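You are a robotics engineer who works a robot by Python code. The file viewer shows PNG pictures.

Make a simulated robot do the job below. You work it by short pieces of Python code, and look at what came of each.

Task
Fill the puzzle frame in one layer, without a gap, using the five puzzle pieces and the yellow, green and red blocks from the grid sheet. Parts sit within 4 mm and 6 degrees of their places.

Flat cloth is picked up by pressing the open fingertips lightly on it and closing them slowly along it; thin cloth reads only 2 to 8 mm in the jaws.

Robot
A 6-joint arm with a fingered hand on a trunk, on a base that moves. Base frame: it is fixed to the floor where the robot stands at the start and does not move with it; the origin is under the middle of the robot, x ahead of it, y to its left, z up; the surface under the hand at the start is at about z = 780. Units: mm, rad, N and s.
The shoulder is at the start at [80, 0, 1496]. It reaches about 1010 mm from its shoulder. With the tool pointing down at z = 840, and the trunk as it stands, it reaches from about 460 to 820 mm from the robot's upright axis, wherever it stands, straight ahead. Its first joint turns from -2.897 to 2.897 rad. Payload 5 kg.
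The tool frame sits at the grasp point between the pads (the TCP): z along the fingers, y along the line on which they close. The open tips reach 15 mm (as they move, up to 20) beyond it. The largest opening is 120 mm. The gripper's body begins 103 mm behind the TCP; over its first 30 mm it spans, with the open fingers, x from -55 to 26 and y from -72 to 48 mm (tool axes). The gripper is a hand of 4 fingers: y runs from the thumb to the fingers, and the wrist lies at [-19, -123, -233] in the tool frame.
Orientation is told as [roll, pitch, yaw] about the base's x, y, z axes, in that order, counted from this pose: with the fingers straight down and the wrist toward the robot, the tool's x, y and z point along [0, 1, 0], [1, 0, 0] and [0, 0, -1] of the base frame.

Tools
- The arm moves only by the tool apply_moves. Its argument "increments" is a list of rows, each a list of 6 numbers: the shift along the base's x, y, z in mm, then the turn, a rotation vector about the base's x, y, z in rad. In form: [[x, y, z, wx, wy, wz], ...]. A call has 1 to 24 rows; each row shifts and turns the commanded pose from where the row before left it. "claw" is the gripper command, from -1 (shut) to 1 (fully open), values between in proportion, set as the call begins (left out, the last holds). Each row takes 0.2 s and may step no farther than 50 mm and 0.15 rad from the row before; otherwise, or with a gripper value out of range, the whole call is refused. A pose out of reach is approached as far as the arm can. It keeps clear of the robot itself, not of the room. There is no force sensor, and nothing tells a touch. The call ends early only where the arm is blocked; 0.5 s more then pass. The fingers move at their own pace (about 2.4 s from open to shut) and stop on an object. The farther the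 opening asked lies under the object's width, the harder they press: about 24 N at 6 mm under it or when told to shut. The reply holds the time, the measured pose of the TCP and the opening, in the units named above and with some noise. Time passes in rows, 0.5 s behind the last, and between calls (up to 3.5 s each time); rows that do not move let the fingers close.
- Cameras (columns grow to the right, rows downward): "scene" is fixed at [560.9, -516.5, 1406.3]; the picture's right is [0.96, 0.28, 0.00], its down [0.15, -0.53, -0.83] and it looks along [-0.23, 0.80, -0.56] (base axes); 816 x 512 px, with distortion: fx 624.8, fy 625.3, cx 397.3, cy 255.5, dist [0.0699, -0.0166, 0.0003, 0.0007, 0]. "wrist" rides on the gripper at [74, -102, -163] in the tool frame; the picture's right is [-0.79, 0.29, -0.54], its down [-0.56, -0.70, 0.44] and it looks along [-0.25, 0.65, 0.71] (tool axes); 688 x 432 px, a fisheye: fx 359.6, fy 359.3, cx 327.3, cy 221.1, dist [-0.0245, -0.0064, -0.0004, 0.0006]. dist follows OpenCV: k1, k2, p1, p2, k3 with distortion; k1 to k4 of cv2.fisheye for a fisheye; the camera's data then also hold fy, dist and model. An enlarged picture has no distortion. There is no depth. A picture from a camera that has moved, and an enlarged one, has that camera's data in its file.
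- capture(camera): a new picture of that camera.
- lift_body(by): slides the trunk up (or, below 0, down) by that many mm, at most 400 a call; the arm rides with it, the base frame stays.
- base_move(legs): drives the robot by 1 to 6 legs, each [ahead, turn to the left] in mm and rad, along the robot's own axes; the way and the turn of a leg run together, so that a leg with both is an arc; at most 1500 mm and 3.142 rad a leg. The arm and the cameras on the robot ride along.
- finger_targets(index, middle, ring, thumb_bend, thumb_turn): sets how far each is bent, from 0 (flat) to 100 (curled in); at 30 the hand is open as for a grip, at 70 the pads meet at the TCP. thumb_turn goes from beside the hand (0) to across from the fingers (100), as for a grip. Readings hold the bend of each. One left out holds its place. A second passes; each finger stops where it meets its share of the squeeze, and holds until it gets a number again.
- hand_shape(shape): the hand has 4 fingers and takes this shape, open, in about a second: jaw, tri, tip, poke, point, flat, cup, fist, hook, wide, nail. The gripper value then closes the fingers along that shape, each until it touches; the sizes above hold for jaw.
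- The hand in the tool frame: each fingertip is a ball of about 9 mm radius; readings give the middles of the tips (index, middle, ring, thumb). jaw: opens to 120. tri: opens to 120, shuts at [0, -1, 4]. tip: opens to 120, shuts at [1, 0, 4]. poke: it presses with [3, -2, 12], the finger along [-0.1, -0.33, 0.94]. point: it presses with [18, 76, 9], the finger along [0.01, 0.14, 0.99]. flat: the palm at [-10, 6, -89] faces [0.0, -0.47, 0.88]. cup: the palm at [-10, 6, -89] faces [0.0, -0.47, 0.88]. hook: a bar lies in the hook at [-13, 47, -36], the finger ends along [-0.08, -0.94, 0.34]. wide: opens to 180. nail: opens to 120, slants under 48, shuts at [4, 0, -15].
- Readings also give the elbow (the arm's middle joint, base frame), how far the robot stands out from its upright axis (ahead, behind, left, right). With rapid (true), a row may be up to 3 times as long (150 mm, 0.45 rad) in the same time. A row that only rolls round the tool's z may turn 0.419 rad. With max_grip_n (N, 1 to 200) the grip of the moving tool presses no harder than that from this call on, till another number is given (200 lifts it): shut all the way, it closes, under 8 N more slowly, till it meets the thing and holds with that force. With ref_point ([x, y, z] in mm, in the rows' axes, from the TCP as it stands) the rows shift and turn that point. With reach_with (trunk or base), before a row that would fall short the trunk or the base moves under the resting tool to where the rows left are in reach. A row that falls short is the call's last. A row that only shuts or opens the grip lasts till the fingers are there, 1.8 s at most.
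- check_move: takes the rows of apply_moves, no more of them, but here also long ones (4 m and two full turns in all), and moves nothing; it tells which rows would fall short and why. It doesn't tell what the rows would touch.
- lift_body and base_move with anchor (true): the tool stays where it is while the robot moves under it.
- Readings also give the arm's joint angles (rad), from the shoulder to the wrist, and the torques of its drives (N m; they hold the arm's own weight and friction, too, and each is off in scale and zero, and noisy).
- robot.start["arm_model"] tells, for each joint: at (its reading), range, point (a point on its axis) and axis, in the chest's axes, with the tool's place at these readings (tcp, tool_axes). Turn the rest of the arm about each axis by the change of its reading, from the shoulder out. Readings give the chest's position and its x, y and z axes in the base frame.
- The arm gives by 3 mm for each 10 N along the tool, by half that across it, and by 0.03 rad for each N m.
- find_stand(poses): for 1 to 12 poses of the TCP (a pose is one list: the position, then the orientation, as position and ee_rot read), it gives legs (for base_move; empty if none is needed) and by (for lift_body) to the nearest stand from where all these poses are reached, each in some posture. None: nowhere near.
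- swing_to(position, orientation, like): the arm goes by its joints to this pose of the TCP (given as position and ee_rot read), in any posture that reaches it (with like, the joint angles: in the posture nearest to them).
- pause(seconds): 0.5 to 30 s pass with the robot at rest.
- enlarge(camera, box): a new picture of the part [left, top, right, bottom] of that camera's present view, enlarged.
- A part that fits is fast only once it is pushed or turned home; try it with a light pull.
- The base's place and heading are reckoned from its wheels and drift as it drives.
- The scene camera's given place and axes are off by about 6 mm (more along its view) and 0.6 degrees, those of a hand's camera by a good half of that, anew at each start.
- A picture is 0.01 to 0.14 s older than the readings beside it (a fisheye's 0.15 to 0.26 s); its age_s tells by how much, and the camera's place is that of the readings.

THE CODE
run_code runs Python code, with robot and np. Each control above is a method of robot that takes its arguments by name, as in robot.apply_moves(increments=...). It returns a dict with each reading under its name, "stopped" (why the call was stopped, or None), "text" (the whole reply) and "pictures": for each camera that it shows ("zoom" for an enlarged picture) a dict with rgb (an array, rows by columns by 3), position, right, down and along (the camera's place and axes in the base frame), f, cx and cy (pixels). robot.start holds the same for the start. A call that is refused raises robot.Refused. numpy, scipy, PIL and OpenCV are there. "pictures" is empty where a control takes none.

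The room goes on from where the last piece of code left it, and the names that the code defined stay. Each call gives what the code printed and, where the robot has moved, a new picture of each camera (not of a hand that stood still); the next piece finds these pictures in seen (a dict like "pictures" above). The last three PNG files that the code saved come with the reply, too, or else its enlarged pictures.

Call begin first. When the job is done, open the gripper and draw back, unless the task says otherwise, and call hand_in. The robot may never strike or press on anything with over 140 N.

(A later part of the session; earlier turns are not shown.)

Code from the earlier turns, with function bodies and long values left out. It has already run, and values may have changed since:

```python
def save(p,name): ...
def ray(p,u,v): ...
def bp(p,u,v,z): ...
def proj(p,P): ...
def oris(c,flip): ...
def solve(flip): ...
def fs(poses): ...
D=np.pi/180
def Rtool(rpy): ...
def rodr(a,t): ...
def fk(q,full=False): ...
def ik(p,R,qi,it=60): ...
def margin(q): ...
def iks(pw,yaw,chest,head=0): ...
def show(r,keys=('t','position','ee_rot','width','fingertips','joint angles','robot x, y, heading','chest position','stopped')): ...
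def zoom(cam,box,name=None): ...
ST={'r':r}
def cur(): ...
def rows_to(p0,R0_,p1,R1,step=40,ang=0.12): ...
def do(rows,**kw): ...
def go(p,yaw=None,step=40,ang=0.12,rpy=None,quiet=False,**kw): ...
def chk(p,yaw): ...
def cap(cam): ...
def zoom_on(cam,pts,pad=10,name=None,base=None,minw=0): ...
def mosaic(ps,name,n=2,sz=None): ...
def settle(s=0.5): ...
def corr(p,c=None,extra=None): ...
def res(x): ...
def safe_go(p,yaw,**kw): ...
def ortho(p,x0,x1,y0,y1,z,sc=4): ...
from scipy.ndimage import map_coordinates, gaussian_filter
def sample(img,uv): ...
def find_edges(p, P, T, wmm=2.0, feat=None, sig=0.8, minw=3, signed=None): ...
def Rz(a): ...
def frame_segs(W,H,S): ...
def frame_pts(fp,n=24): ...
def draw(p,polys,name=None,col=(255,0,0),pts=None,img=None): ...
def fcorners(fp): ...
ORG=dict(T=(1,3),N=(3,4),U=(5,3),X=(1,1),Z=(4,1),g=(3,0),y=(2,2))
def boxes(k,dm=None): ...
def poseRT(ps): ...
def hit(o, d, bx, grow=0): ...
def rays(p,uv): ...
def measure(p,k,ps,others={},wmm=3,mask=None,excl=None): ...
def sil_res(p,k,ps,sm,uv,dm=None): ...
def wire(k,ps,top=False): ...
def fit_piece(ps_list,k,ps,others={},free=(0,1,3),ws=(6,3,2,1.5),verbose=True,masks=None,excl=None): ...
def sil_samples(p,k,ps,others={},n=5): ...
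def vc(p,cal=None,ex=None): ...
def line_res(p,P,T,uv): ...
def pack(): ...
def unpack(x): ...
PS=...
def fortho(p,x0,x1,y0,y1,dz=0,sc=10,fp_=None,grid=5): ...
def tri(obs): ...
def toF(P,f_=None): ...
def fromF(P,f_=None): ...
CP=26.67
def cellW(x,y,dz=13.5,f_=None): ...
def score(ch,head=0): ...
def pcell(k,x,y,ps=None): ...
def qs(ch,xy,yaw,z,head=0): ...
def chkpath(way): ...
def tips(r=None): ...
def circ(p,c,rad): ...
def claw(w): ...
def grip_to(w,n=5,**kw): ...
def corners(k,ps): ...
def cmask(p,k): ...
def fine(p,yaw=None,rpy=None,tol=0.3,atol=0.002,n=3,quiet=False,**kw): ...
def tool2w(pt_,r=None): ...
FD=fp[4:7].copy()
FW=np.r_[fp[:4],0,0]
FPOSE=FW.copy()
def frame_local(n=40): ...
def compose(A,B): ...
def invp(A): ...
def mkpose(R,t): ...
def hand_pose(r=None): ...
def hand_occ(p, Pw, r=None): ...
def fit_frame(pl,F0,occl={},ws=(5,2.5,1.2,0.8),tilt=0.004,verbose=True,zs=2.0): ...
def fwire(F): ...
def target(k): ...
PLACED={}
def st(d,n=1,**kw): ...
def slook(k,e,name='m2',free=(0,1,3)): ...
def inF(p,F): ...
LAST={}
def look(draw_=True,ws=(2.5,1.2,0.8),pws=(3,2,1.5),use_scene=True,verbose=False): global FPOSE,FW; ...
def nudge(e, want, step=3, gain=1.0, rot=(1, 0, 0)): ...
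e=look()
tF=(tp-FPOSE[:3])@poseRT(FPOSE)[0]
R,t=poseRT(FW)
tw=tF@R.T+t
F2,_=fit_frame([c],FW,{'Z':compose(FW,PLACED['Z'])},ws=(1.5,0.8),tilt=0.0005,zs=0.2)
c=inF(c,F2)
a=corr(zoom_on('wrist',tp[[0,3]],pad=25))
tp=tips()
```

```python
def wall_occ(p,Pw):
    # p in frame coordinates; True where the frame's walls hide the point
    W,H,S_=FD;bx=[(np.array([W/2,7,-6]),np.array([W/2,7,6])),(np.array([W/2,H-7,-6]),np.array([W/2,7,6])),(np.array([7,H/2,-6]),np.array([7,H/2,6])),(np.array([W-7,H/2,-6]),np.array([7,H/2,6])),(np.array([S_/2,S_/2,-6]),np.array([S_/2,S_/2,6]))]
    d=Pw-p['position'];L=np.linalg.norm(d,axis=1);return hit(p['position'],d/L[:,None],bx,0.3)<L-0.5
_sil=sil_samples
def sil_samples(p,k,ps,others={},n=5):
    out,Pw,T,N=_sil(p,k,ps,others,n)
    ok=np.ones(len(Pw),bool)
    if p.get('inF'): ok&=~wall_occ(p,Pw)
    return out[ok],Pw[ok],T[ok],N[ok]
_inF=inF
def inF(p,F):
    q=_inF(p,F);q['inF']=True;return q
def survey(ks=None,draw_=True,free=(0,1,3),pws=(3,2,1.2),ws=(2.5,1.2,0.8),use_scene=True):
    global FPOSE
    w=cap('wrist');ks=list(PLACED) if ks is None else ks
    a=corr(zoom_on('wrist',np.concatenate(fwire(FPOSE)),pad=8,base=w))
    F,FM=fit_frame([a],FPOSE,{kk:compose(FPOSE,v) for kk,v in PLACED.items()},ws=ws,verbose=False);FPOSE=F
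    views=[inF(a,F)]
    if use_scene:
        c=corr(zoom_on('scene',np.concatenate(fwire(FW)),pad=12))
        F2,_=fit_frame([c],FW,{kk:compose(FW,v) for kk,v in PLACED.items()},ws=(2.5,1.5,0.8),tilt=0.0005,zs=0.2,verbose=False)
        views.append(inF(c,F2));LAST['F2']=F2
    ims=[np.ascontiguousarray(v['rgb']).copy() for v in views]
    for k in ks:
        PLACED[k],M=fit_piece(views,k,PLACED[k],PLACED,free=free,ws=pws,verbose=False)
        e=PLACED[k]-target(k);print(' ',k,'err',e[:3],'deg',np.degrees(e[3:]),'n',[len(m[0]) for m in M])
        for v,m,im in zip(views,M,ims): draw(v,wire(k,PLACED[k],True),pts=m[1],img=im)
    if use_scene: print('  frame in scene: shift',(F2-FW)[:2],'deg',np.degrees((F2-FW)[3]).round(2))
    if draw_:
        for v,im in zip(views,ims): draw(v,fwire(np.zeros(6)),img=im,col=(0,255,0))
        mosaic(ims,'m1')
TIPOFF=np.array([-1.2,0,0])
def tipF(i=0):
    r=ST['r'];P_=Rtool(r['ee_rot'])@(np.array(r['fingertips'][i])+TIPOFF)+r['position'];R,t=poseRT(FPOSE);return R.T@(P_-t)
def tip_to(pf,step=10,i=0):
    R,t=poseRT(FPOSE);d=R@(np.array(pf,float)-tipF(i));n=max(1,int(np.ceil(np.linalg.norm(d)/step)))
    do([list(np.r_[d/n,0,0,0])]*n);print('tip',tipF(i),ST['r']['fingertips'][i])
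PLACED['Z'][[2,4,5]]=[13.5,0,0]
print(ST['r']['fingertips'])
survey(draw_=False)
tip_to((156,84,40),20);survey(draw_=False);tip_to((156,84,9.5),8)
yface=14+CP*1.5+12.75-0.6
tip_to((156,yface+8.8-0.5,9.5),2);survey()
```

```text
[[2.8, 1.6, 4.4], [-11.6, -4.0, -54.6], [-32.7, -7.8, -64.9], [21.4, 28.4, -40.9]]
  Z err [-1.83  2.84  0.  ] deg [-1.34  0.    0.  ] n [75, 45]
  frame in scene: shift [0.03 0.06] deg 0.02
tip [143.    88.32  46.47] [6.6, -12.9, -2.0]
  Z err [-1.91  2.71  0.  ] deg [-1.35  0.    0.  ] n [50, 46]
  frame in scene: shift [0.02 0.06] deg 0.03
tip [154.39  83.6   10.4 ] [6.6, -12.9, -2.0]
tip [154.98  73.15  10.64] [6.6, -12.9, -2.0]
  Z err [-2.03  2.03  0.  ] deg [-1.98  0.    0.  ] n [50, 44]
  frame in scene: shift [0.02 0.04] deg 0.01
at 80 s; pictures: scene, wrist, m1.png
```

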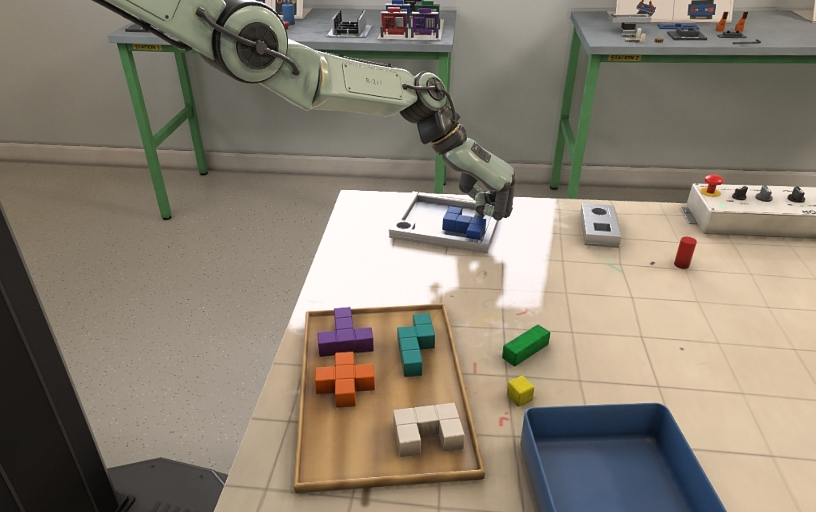

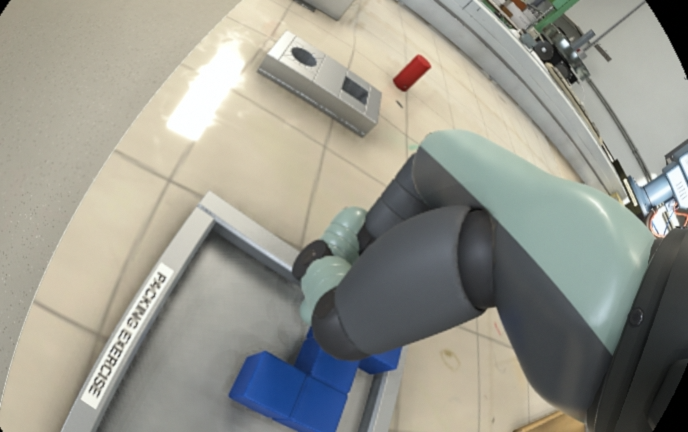

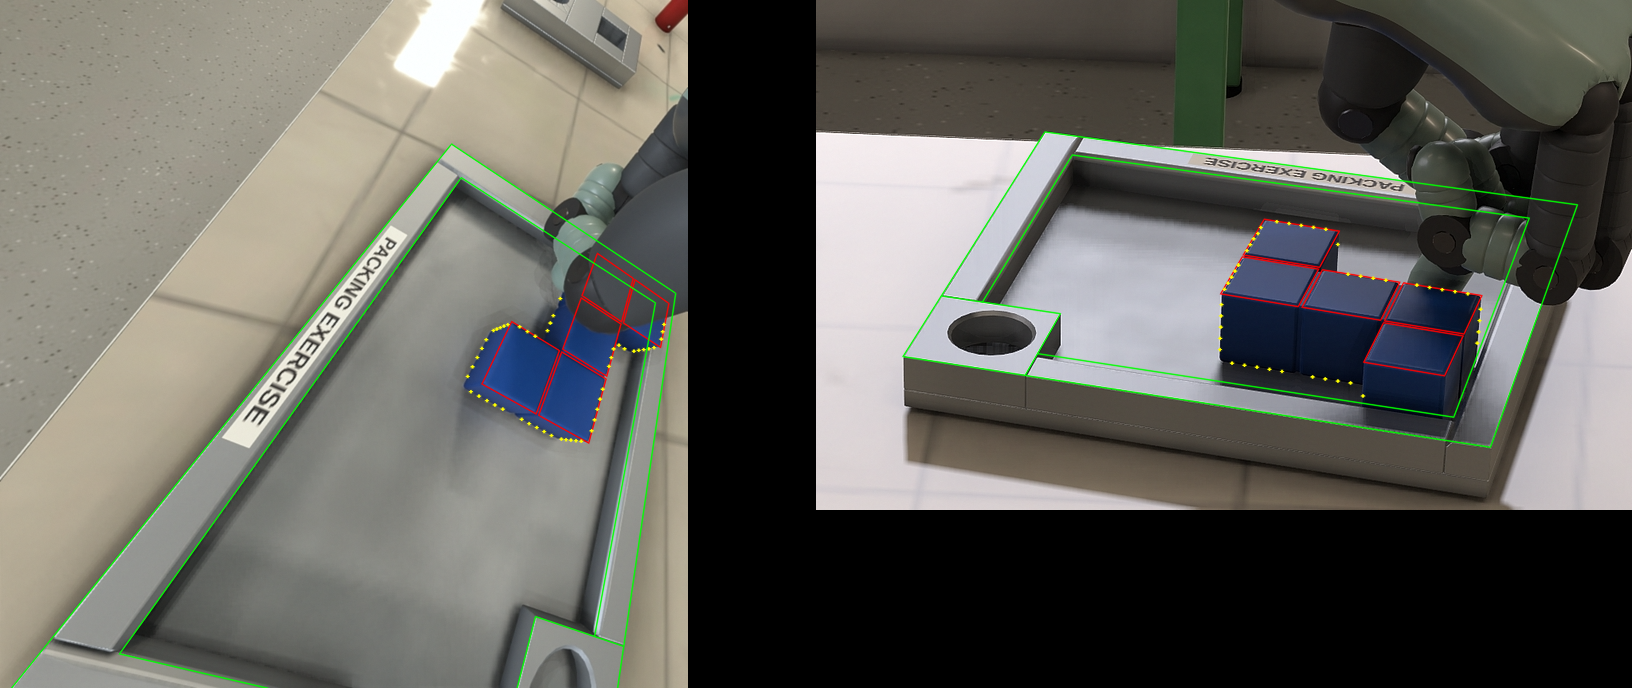

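```python
tip_to(tipF()+[0,-2.2,0],2);survey(draw_=False)
tip_to(tipF()+[0,6,0],3);tip_to(tipF()+[0,0,25],10)
xface=14+CP*3.5-12.75
tip_to((xface-30,50,38),20);tip_to((xface-30,50,10),10);survey(draw_=False)
tip_to((xface-19,50,10),3);survey()
```

```text
tip [156.18  75.36   9.47] [6.6, -12.9, -2.0]
  Z err [-2.19  1.07  0.  ] deg [-2.84  0.    0.  ] n [51, 44]
  frame in scene: shift [0.02 0.04] deg 0.01
tip [154.07  78.94   9.77] [6.1, -14.0, -2.8]
tip [155.43  79.57  36.48] [6.1, -14.0, -2.8]
tip [63.76 48.99 38.24] [6.1, -14.0, -2.8]
tip [64.21 51.9   9.94] [6.1, -14.0, -2.8]
  Z err [-1.98  1.25  0.  ] deg [-2.78  0.    0.  ] n [34, 29]
  frame in scene: shift [0.04 0.04] deg 0.03
tip [75.71 49.63  9.03] [6.1, -14.0, -2.8]
  Z err [-1.95  1.26  0.  ] deg [-2.77  0.    0.  ] n [37, 24]
  frame in scene: shift [0.04 0.02] deg 0.03
at 87 s; pictures: scene, wrist, m1.png
```

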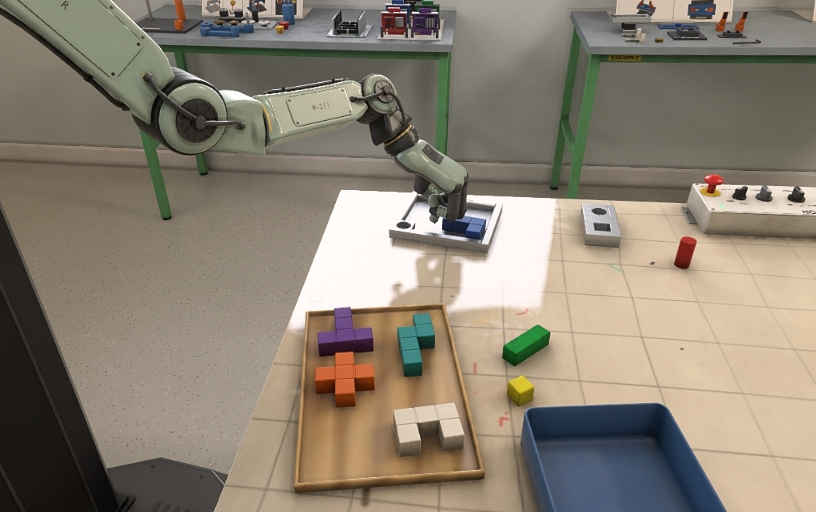

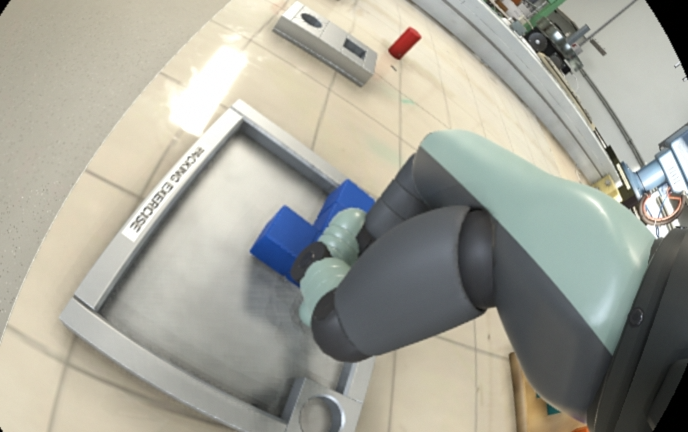

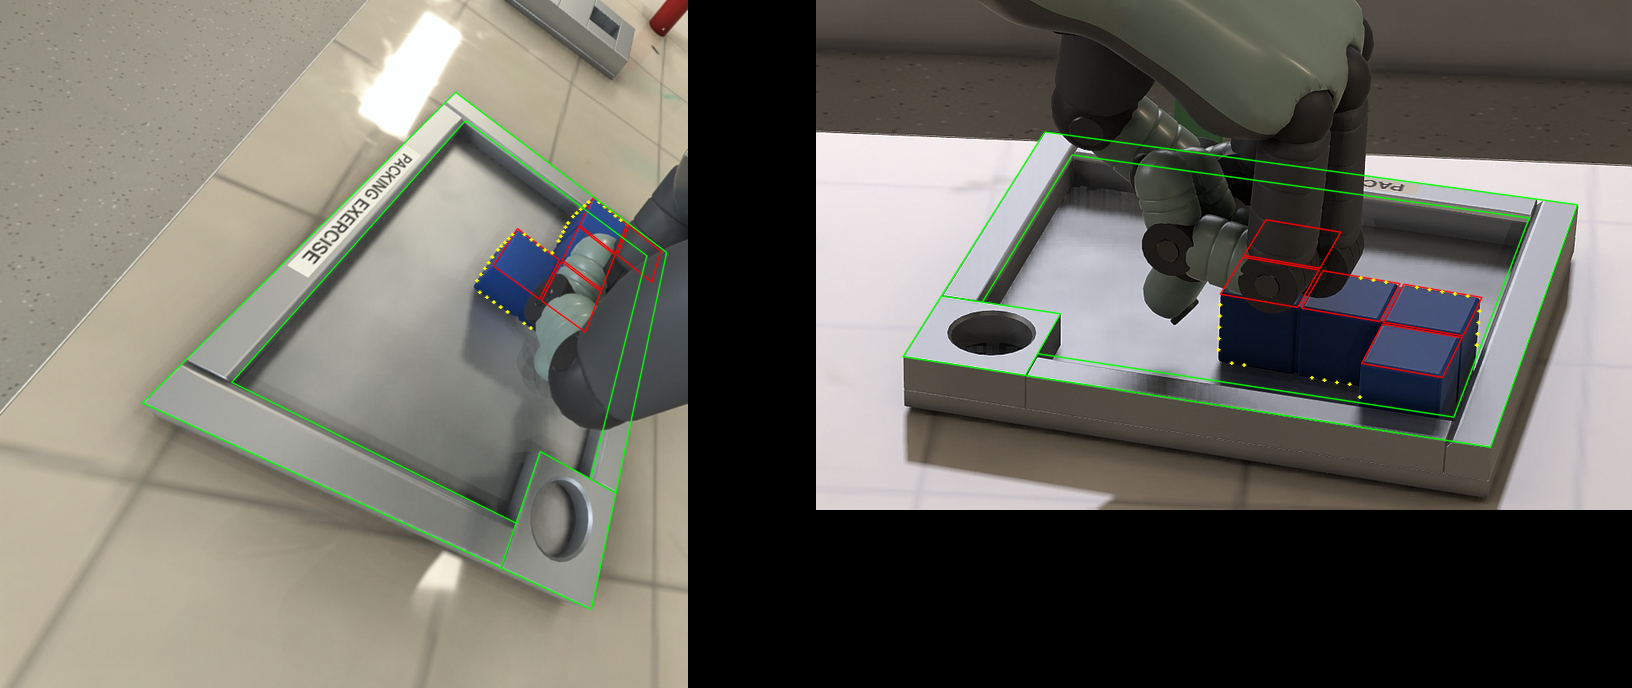

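```python
for i in range(6):
    tip_to(tipF()+[1.6,0,0],2);survey(draw_=(True),ws=(4,2,1,0.8))
    e=PLACED['Z']-target('Z')
    if e[0]>0.3 or abs((LAST['F2']-FW)[0])>0.5: break
```

```text
tip [76.82 51.72  9.69] [6.1, -14.0, -2.8]
  Z err [-1.96  1.28  0.  ] deg [-2.74  0.    0.  ] n [37, 24]
  frame in scene: shift [0.04 0.03] deg 0.03
tip [78.63 49.2   9.16] [6.1, -14.0, -2.8]
  Z err [-1.96  1.25  0.  ] deg [-2.75  0.    0.  ] n [38, 23]
  frame in scene: shift [0.03 0.05] deg 0.03
tip [80.44 47.62  8.98] [6.1, -14.0, -2.8]
  Z err [-1.95  1.28  0.  ] deg [-2.74  0.    0.  ] n [38, 23]
  frame in scene: shift [0.04 0.03] deg 0.03
tip [82.03 51.74  9.16] [6.1, -14.0, -2.8]
  Z err [-1.71  1.4   0.  ] deg [-2.72  0.    0.  ] n [38, 25]
  frame in scene: shift [0.04 0.03] deg 0.03
tip [83.73 50.26  7.72] [6.1, -14.0, -2.8]
  Z err [0.17 1.25 0.  ] deg [-2.41  0.    0.  ] n [38, 24]
  frame in scene: shift [0.04 0.02] deg 0.03
tip [82.22 49.72  6.65] [6.7, -15.6, -2.4]
  Z err [0.68 1.23 0.  ] deg [-2.34  0.    0.  ] n [38, 22]
  frame in scene: shift [0.03 0.08] deg 0.02
at 91 s; pictures: scene, wrist, m1.png
```

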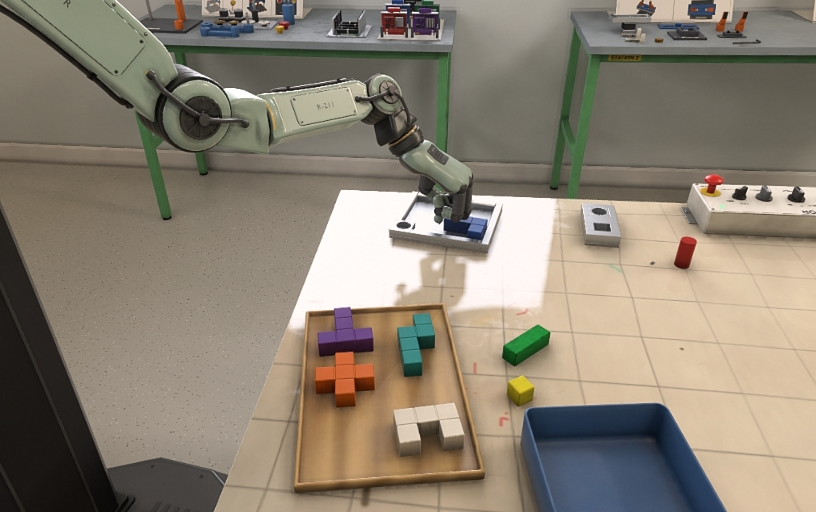

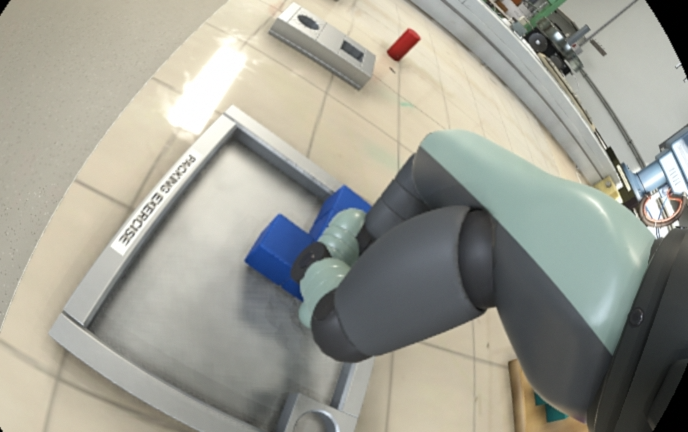

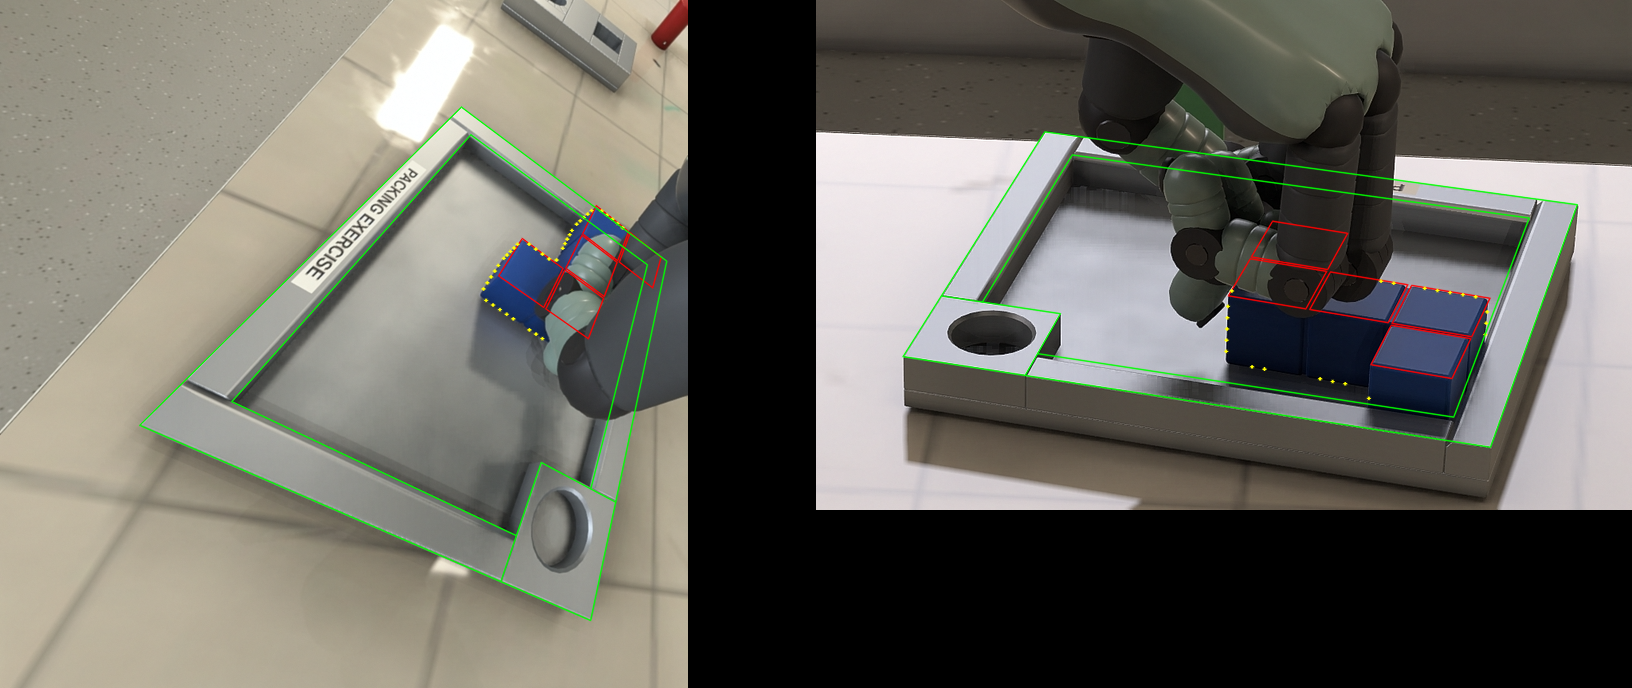

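```python
for i in range(4):
    tip_to(tipF()+[0.2,-1.5,0],2);survey(draw_=False);print(ST['r']['position'],FPOSE[:3],np.degrees(FPOSE[3:]))
    e=PLACED['Z']-target('Z')
    if e[3]>-0.5*D: break
tip_to(tipF()+[-6,0,1],2);tip_to(tipF()+[0,0,45],15)
survey(free=(0,1,2,3));print(ST['r']['position'],FPOSE[:3],np.degrees(FPOSE[3:]))
```

```text
tip [84.99 50.24  9.69] [6.1, -12.7, -2.1]
  Z err [1.02 0.49 0.  ] deg [-1.02  0.    0.  ] n [38, 22]
  frame in scene: shift [0.02 0.09] deg 0.02
[357.4, 497.5, 806.2] [257.47 455.11 799.04] [-1.56  0.05 -0.26]
tip [90.52 49.29  8.2 ] [5.0, -7.5, 1.5]
  Z err [ 1.27 -0.18  0.  ] deg [0.11 0.   0.  ] n [38, 12]
  frame in scene: shift [-5.58 20.01] deg 0.89
[356.7, 498.0, 809.2] [259.79 453.83 799.2 ] [-1.1   0.04 -0.23]
tip [89.52 46.38  5.71] [4.4, -3.8, 1.6]
tip [77.71 49.06 54.46] [7.0, -14.8, -2.8]
  Z err [ 3.28  0.31 -0.09] deg [0.32 0.   0.  ] n [44, 20]
  frame in scene: shift [-2.66 -1.8 ] deg 0.85
[352.9, 495.3, 851.2] [261.22 453.17 799.76] [-0.82  0.09 -1.13]
at 95 s; pictures: scene, wrist, m1.png
```

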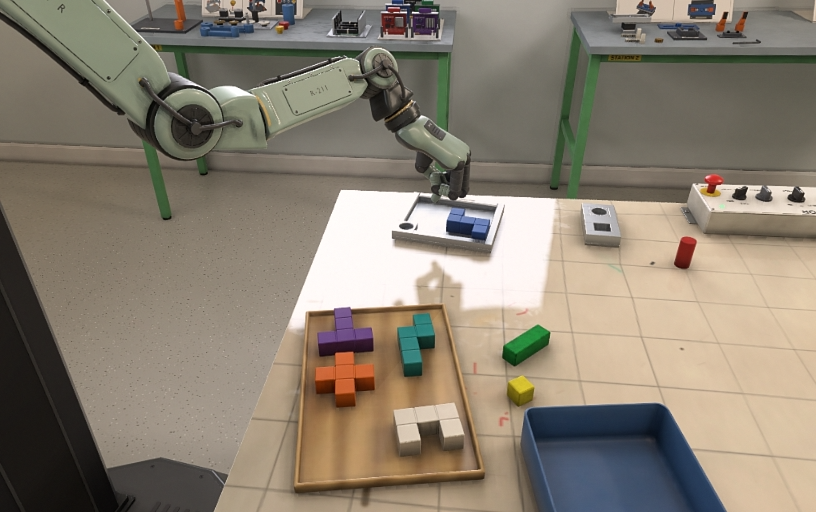

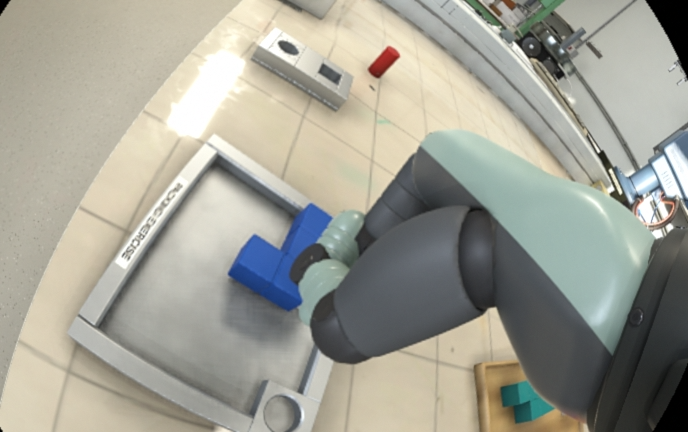

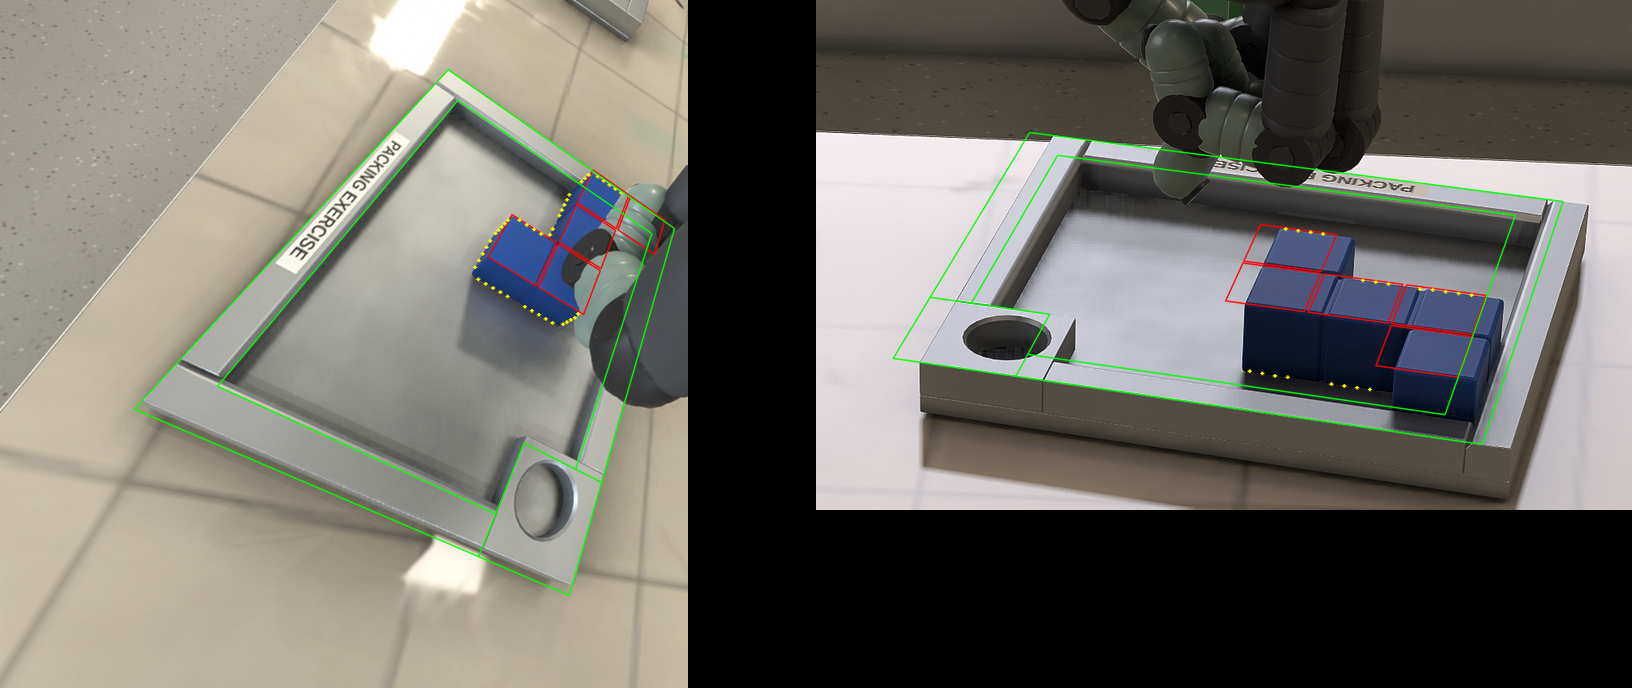

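```python
def coarse_frame(p,F0,occl={},rng_=8,arng=2.0,stp=0.7):
    img=gaussian_filter(np.asarray(p['rgb'],float),(1.2,1.2,0));gy,gx=np.gradient(img,axis=(0,1))
    PL,TL,ID=frame_local(20);R,t=poseRT(F0);Pw=PL@R.T+t
    ok=~hand_occ(p,Pw);d=Pw-p['position'];L=np.linalg.norm(d,axis=1)
    for k2,ps2 in occl.items():
        R2,t2=poseRT(ps2);ok&=hit(R2.T@(p['position']-t2),(d/L[:,None])@R2,boxes(k2),2)>L
    PL,TL=PL[ok],TL[ok];uv=proj(p,PL@R.T+t);tt=proj(p,(PL+TL)@R.T+t)-uv;tt/=np.linalg.norm(tt,axis=1)[:,None]
    H,W=img.shape[:2];best=(-1,None);g=np.arange(-rng_,rng_+.01,stp);DX,DY=np.meshgrid(g,g);DD=np.stack([DX.ravel(),DY.ravel(),0*DX.ravel()],1)
    c=np.array([FD[0]/2,FD[1]/2,0])
    for a in np.radians(np.arange(-arng,arng+.01,0.4)):
        P_=((PL-c)@Rz(a).T+c)[None]+DD[:,None];u=proj(p,P_.reshape(-1,3)@R.T+t).reshape(len(DD),-1,2)
        ui=np.clip(np.round(u[...,0]).astype(int),0,W-1);vi=np.clip(np.round(u[...,1]).astype(int),0,H-1)
        s_=np.linalg.norm(gx[vi,ui]*tt[None,:,1,None]-gy[vi,ui]*tt[None,:,0,None],axis=2)
        s_=np.sqrt(np.minimum(s_,20)).mean(1);i=s_.argmax()
        if s_[i]>best[0]: best=(s_[i],compose(F0,np.r_[c-Rz(a)@c+DD[i],a,0,0]))
    return best[1]
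def locate(p,F0,occ,scene=False,verbose=False):
    F0=np.array(F0,float);F0[4:]=0 if scene else np.clip(F0[4:],-0.003,0.003)
    kw=dict(tilt=0.0003,zs=0.1) if scene else {}
    def q(F):
        PL,TL,ID=frame_local();R,t=poseRT(F);Pw=PL@R.T+t;uv,n,g=find_edges(p,Pw,TL@R.T,0.8,minw=2.0)
        good=(g>3)&(np.abs(line_res(p,Pw,TL@R.T,uv))<0.25);return good.sum(),np.bincount(ID[good],minlength=6)
    cand=[]
    for Fi,ws in ((F0,(2,1.2,0.8)),(coarse_frame(p,F0,{k:compose(F0,v) for k,v in occ.items()}),(1.5,1.0,0.8))):
        F,M=fit_frame([p],Fi,{k:compose(Fi,v) for k,v in occ.items()},ws=ws,verbose=False,**kw);cand.append((*q(F),F))
    n,cnt,F=max(cand,key=lambda c:c[0])
    if verbose or (cnt[:4]>=8).sum()<3: print('  locate','scene' if scene else 'wrist',cnt,F[:3],np.degrees(F[3:]))
    return F
FZ=FW[2]
def survey(ks=None,draw_=True,free=(0,1,3),pws=(3,2,1.2),verbose=False):
    global FPOSE,FW
    w=cap('wrist');ks=list(PLACED) if ks is None else ks
    a=corr(zoom_on('wrist',np.concatenate(fwire(FPOSE)),pad=8,base=w))
    FPOSE=locate(a,FPOSE,PLACED,verbose=verbose)
    c=corr(zoom_on('scene',np.concatenate(fwire(FW)),pad=12))
    F2=locate(c,np.r_[FW[:2],FZ,FW[3:]],PLACED,scene=True,verbose=verbose);sh=F2-FW;FW=F2
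    views=[inF(a,FPOSE),inF(c,F2)]
    ims=[np.ascontiguousarray(v['rgb']).copy() for v in views]
    for k in ks:
        PLACED[k],M=fit_piece(views,k,PLACED[k],PLACED,free=free,ws=pws,verbose=False)
        e=PLACED[k]-target(k);print(' ',k,'err',e[:3],'deg',np.degrees(e[3:]),'n',[len(m[0]) for m in M])
        for v,m,im in zip(views,M,ims): draw(v,wire(k,PLACED[k],True),pts=m[1],img=im)
    if np.abs(sh[:2]).max()>0.3: print('  frame in scene: shift',sh[:2],'deg',np.degrees(sh[3]).round(2))
    if draw_:
        for v,im in zip(views,ims): draw(v,fwire(np.zeros(6)),img=im,col=(0,255,0))
        mosaic(ims,'m1')
PLACED['Z']=target('Z')+[0.6,-0.3,0,0,0,0]
survey(free=(0,1,2,3),verbose=True)
```

```text
locate wrist [16 25 40 40  8  8] [264.23 453.05 800.35] [-0.65  0.08 -0.12]
  locate scene [34 40 24 39  8  5] [266.44 452.26 800.25] [-0.54 -0.02  0.01]
  Z err [ 0.91 -0.29  0.29] deg [0.01 0.   0.  ] n [46, 46]
  frame in scene: shift [ 5.93 -1.98] deg 0.91
at 95 s; pictures: m1.png
```

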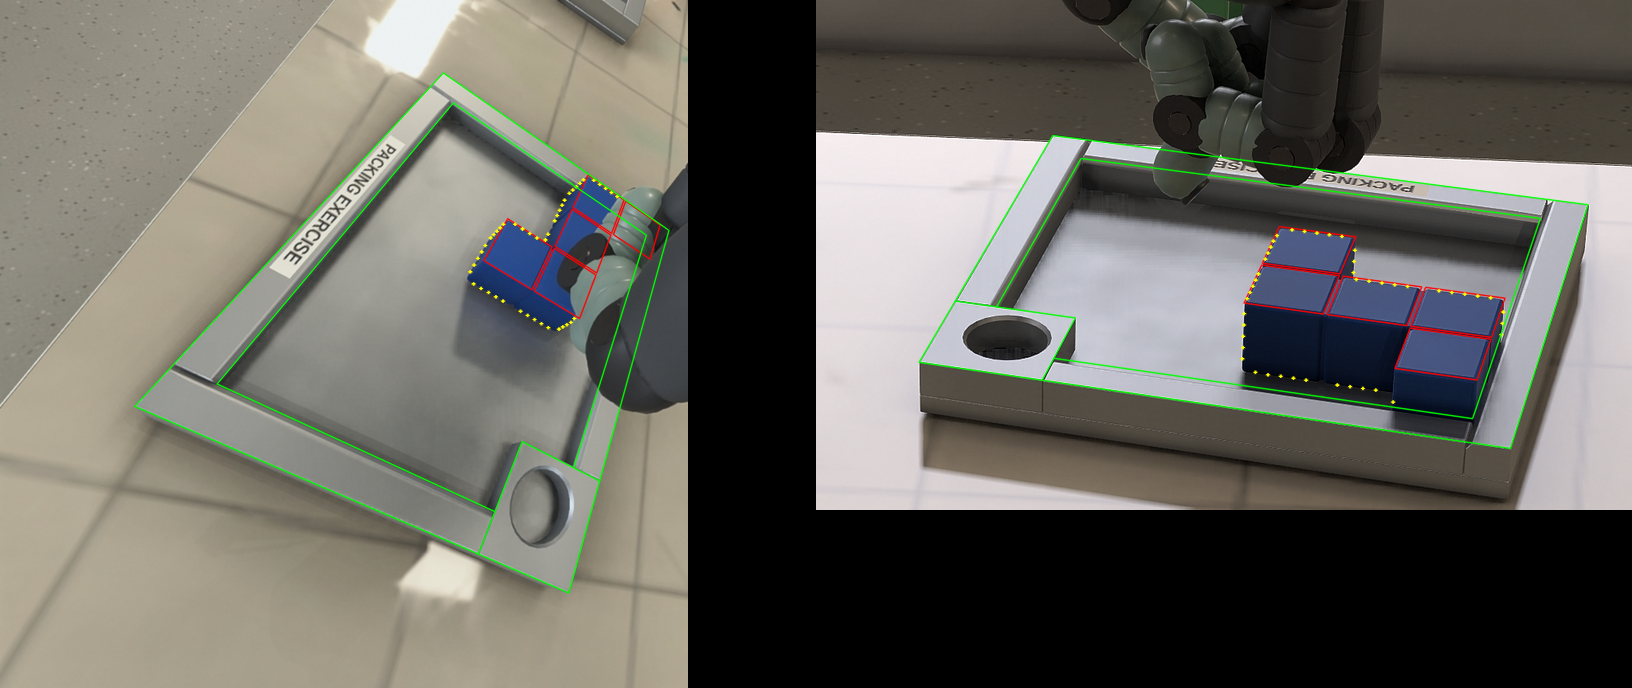

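```python
ZTOP=13.8
def target(k): return np.array([14+CP*(ORG[k][0]+.5),14+CP*(ORG[k][1]+.5),ZTOP-(0.5 if k in'gy' else 0),0,0,0])
go(cur()[0]+[0,0,30],0)
ST['r']=robot.hand_shape(shape='tip')
r=grip_to(58,n=6,max_grip_n=200)
safe_go((400,250,880),40)
safe_go((*PS['X'][:2],850),65.5);settle()
def measure_tray(k,guess=None,free=(0,1,3),name='m1',ws=(5,3,2,1.5),pad=15):
    ps=np.array(PS[k] if guess is None else guess,float)
    a=corr(zoom_on('wrist',corners(k,ps),pad=pad))
    oth={kk:v for kk,v in PS.items() if kk not in PLACED and kk!=k}
    ps,M=fit_piece([a],k,ps,oth,free=free,ws=ws)
    tp=tips()
    draw(a,wire(k,ps,True)+[circ(a,tp[0],8.8),circ(a,tp[3],10.2)],name,pts=M[0][1])
    return ps
ps=measure_tray('X',free=(0,1,2,3));print(PS['X'])
```

```text
at [352.4, 494.0, 881.0] [-0.006, 0.002, -0.001] w 0.1 q [-1.007, 0.478, 0.0, 1.257, -0.543, -1.389, 1.011] chest z 1440.4
w 58.9 tips [-0.3, 37.6, 4.9] [-0.5, -40.5, 4.1]
at [399.5, 250.0, 879.4] [-0.003, -0.007, 0.704] w 58.9 q [-0.38, 0.112, 0.0, 1.785, 0.201, -1.278, -0.321] chest z 1440.4
at [314.7, 64.8, 850.0] [-0.003, -0.004, 1.136] w 58.9 q [0.155, -0.054, 0.0, 1.888, 0.62, -1.616, -1.194] chest z 1440.4
X [314.2   62.21 809.6 ] ang [20.47] n [66] med 0.08 inl 1.0
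[314.79  64.67 809.37   0.36]
at 103 s; pictures: scene, wrist, m1.png
```

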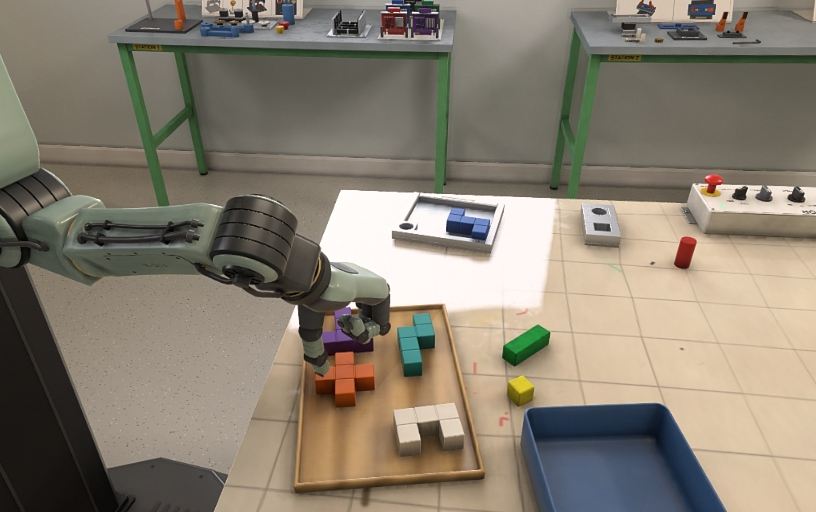

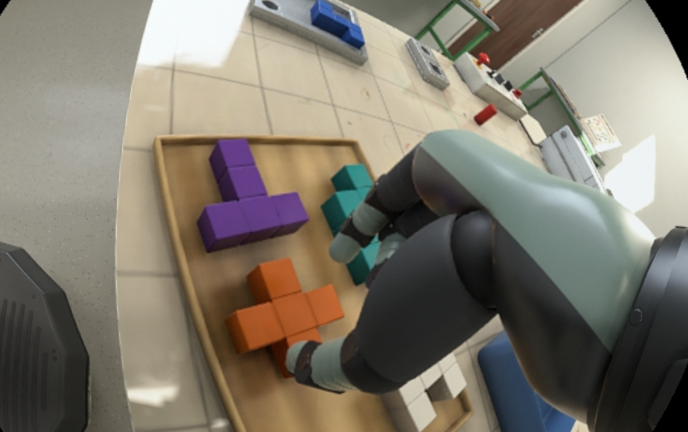

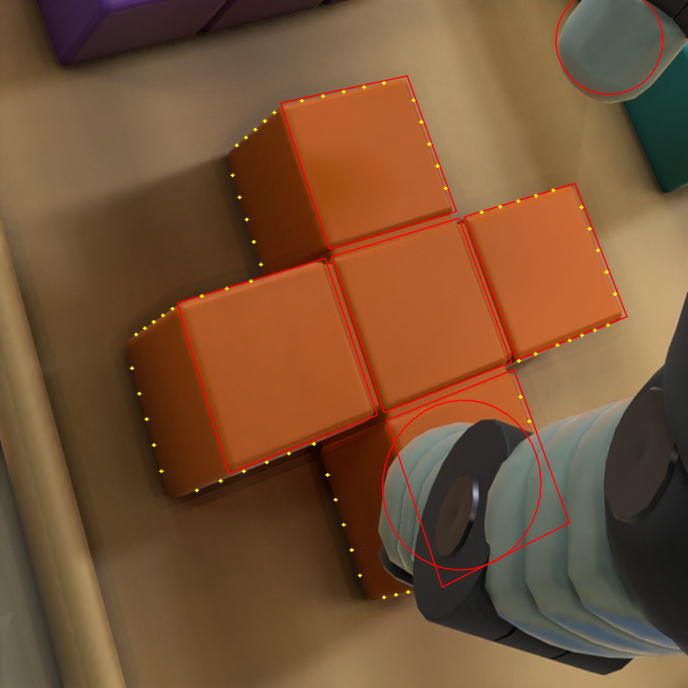

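```python
def grasp_pos(c,yaw,depth,top=None):
    r=ST['r'];ft=np.array(r['fingertips']);mid=(ft[0]+ft[3])/2+TIPOFF;mid[1]+=0.7
    P_=np.array([c[0],c[1],(c[2] if top is None else top)-depth])
    return P_-Rtool([0,0,yaw*D])@mid
PS['X']=ps.copy();yaw=np.degrees(ps[3])+45
g=grasp_pos(ps[:3],yaw,8.5)
go(g+[0,0,22],yaw,step=10);go(g,yaw,step=6);print(g)
r=grip_to(44,n=4);r=grip_to(36,n=4);show(r)
go(cur()[0]+[0,0,12],step=4);
HELD=dict(k='X',rel=compose(invp(hand_pose()),np.r_[ps[:3]+[0,0,12],ps[3],0,0]))
def inhand(name=None,ws=(3,2,1.2)):
    k=HELD['k'];ps=compose(hand_pose(),HELD['rel'])
    b=corr(zoom_on('wrist',corners(k,ps),pad=14))
    ps,M=fit_piece([b],k,ps,free=range(6),ws=ws,verbose=False);HELD['rel']=compose(invp(hand_pose()),ps);r=ST['r']
    print('t',r['t'],'rel',HELD['rel'][:3],np.degrees(HELD['rel'][3:]),'n',len(M[0][0]),'w',r['width'],r['fingertips'][0],r['fingertips'][3])
    if name: draw(b,wire(k,ps,True),name,pts=M[0][1])
for i in range(6):
    inhand('m1');settle(3)
inhand('m1')
b=zoom_on('scene',corners('X',compose(hand_pose(),HELD['rel'])),pad=25,name='m2')
```

```text
at [312.4, 62.7, 828.2] [0.001, 0.003, 1.145] w 58.9 q [0.159, -0.059, 0.0, 1.829, 0.616, -1.574, -1.241] chest z 1440.4
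at [314.0, 62.3, 805.4] [0.004, -0.004, 1.144] w 58.9 q [0.164, -0.059, 0.0, 1.763, 0.625, -1.525, -1.281] chest z 1440.4
[312.66  62.69 805.6 ]
w 44.6 tips [0.0, 31.4, 5.5] [0.3, -33.7, 4.0]
w 37.9 tips [-0.1, 26.2, 3.4] [0.5, -26.9, 3.1]
t: 109.0; position: [313.9, 62.5, 805.1]; ee_rot: [0.003, -0.004, 1.144]; width: 37.9; fingertips: [[-0.1, 26.2, 3.4], [-11.3, -2.6, -69.2], [-32.7, -5.4, -77.5], [0.5, -26.9, 3.1]]; joint angles: [0.164, -0.059, 0.0, 1.763, 0.627, -1.524, -1.281]; robot x, y, heading: [-148.8, 3.2, -0.002]; chest position: [-151.6, 1.1, 1440.4]; stopped: None
at [311.8, 62.1, 819.4] [0.003, -0.004, 1.144] w 35.0 q [0.164, -0.059, 0.0, 1.798, 0.625, -1.553, -1.26] chest z 1440.4
t 110.1 rel [-0.47 -1.03  2.49] [-44.82   0.11  -0.14] n 34 w 35.0 [0.3, 27.3, 5.0] [0.3, -27.5, 3.3]
t 113.1 rel [-0.39 -1.33 -1.28] [-44.9   -0.23   0.31] n 33 w 34.4 [-0.4, 27.8, 5.2] [-0.2, -27.8, 3.5]
t 116.1 rel [-0.15 -1.36 -1.29] [-45.15  -0.58   0.86] n 32 w 34.4 [-0.4, 27.8, 5.2] [-0.2, -27.8, 3.5]
t 119.1 rel [-0.14 -1.36 -1.28] [-45.15  -0.57   0.89] n 31 w 34.4 [-0.4, 27.8, 5.2] [-0.2, -27.8, 3.5]
t 122.1 rel [-0.16 -1.36 -1.19] [-45.15  -0.58   0.84] n 32 w 34.4 [-0.4, 27.8, 5.2] [-0.2, -27.8, 3.5]
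t 125.1 rel [-0.1  -1.32 -1.22] [-45.26  -0.7    0.93] n 32 w 34.4 [-0.4, 27.8, 5.2] [-0.2, -27.8, 3.5]
t 128.1 rel [-0.16 -1.36 -1.29] [-45.15  -0.59   0.84] n 32 w 34.4 [-0.4, 27.8, 5.2] [-0.2, -27.8, 3.5]
at 128 s; pictures: scene, wrist, m1.png, m2.png
```

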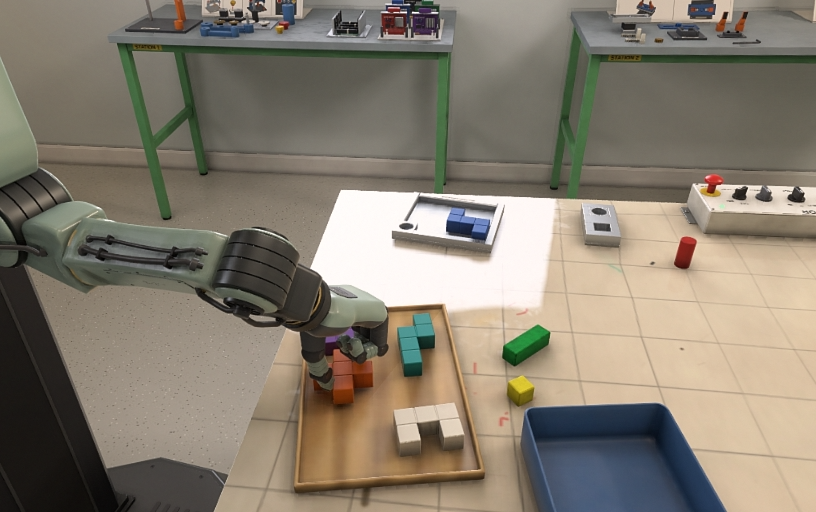

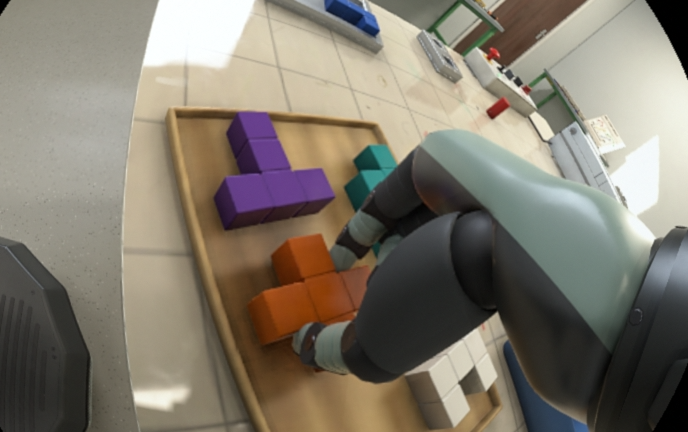

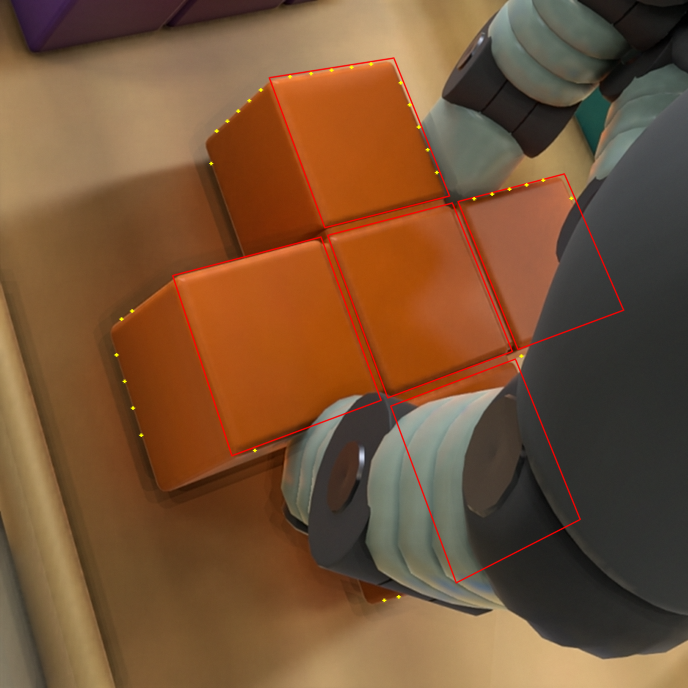

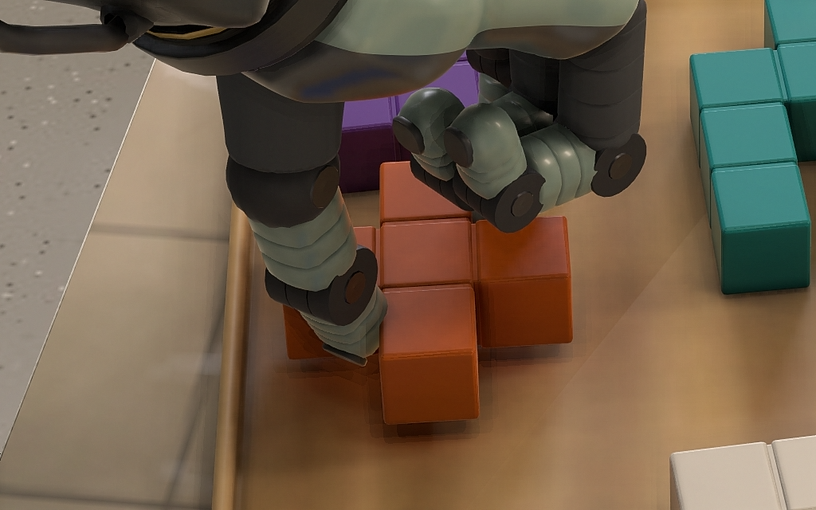

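```python
def held_pose(): return compose(hand_pose(),HELD['rel'])
hp=held_pose();print(hp)
go(cur()[0]+[0,0,809.8-hp[2]],step=3)
grip_to(56,n=4)
hp[2]=809.6
ps=measure_tray('X',guess=hp[:4],free=(0,1,3),ws=(3,2,1.2));yaw=np.degrees(ps[3])+45
g=grasp_pos(ps[:3],yaw,9.5);go(g,yaw,step=4)
r=do([[0]*6]*5,claw=-1);show(r,('width','fingertips'))
HELD=dict(k='X',rel=compose(invp(hand_pose()),np.r_[ps[:4],0,0]))
inhand()
go(cur()[0]+[0,0,10],step=4)
for i in range(10):
    inhand();settle(2)
inhand('m1')
b=zoom_on('scene',corners('X',held_pose()),pad=25,name='m2')
```

```text
[312.97  61.4  818.11   0.36  -0.01  -0.  ]
at [312.8, 62.4, 808.8] [0.003, -0.004, 1.144] w 34.4 q [0.164, -0.058, 0.0, 1.772, 0.625, -1.534, -1.274] chest z 1440.4
w 53.8 tips [0.6, 36.8, 5.0] [0.8, -37.6, 3.5]
X [313.17  61.14 809.6 ] ang [20.3] n [38] med 0.05 inl 0.95
at [312.8, 60.7, 805.1] [-0.003, 0.003, 1.137] w 53.8 q [0.164, -0.065, 0.0, 1.766, 0.616, -1.517, -1.276] chest z 1440.4
width: 34.5; fingertips: [[-0.8, 25.9, 4.6], [-10.7, -2.8, -68.3], [-33.1, -5.3, -76.5], [-0.1, -27.4, 3.0]]
t 134.2 rel [-0.59 -0.2   6.75] [-44.58   0.43   0.21] n 37 w 34.5 [-0.8, 25.9, 4.6] [-0.1, -27.4, 3.0]
at [312.7, 61.0, 815.0] [-0.003, 0.003, 1.137] w 34.5 q [0.164, -0.063, 0.0, 1.794, 0.614, -1.539, -1.26] chest z 1440.4
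t 135.1 rel [-1.36 -0.68  5.39] [-44.64   0.26  -0.39] n 32 w 34.5 [-0.8, 25.9, 4.6] [-0.1, -27.4, 3.0]
t 137.1 rel [-1.47 -0.8   5.38] [-44.62   0.25  -0.64] n 31 w 34.3 [0.3, 26.5, 5.5] [-0.1, -27.4, 3.0]
t 139.1 rel [-1.11 -0.34  5.23] [-44.43   0.57  -0.31] n 31 w 34.5 [0.3, 26.5, 5.5] [-0.1, -27.4, 3.0]
t 141.1 rel [-1.18  0.34  5.2 ] [-46.21   1.01  -0.38] n 32 w 34.5 [0.3, 26.5, 5.5] [2.3, -28.5, 2.8]
t 143.1 rel [-0.83 -0.06  4.56] [-45.46   0.7   -0.85] n 32 w 34.4 [0.3, 26.5, 5.5] [0.6, -27.8, 3.5]
t 145.1 rel [-0.86 -0.11  4.52] [-45.34   0.88  -0.96] n 31 w 34.4 [0.3, 26.5, 5.5] [0.6, -27.8, 3.5]
t 147.1 rel [-0.87 -0.11  4.53] [-45.32   0.89  -0.96] n 31 w 34.4 [0.3, 26.5, 5.5] [0.6, -27.8, 3.5]
t 149.1 rel [-0.86 -0.11  4.53] [-45.33   0.89  -0.97] n 31 w 34.4 [0.3, 26.5, 5.5] [0.6, -27.8, 3.5]
t 151.1 rel [-1.01 -0.9   4.96] [-44.63   0.26  -0.6 ] n 30 w 34.5 [-0.2, 26.2, 5.6] [0.7, -28.1, 3.2]
t 153.1 rel [-0.82 -0.58  4.5 ] [-45.76   0.5   -1.2 ] n 31 w 34.5 [-0.2, 26.2, 5.6] [0.7, -27.6, 2.5]
t 155.1 rel [-0.84 -0.73  4.62] [-45.32   0.48  -1.07] n 31 w 34.4 [-0.2, 26.2, 5.6] [0.7, -27.6, 2.5]
at 155 s; pictures: scene, wrist, m1.png, m2.png
```

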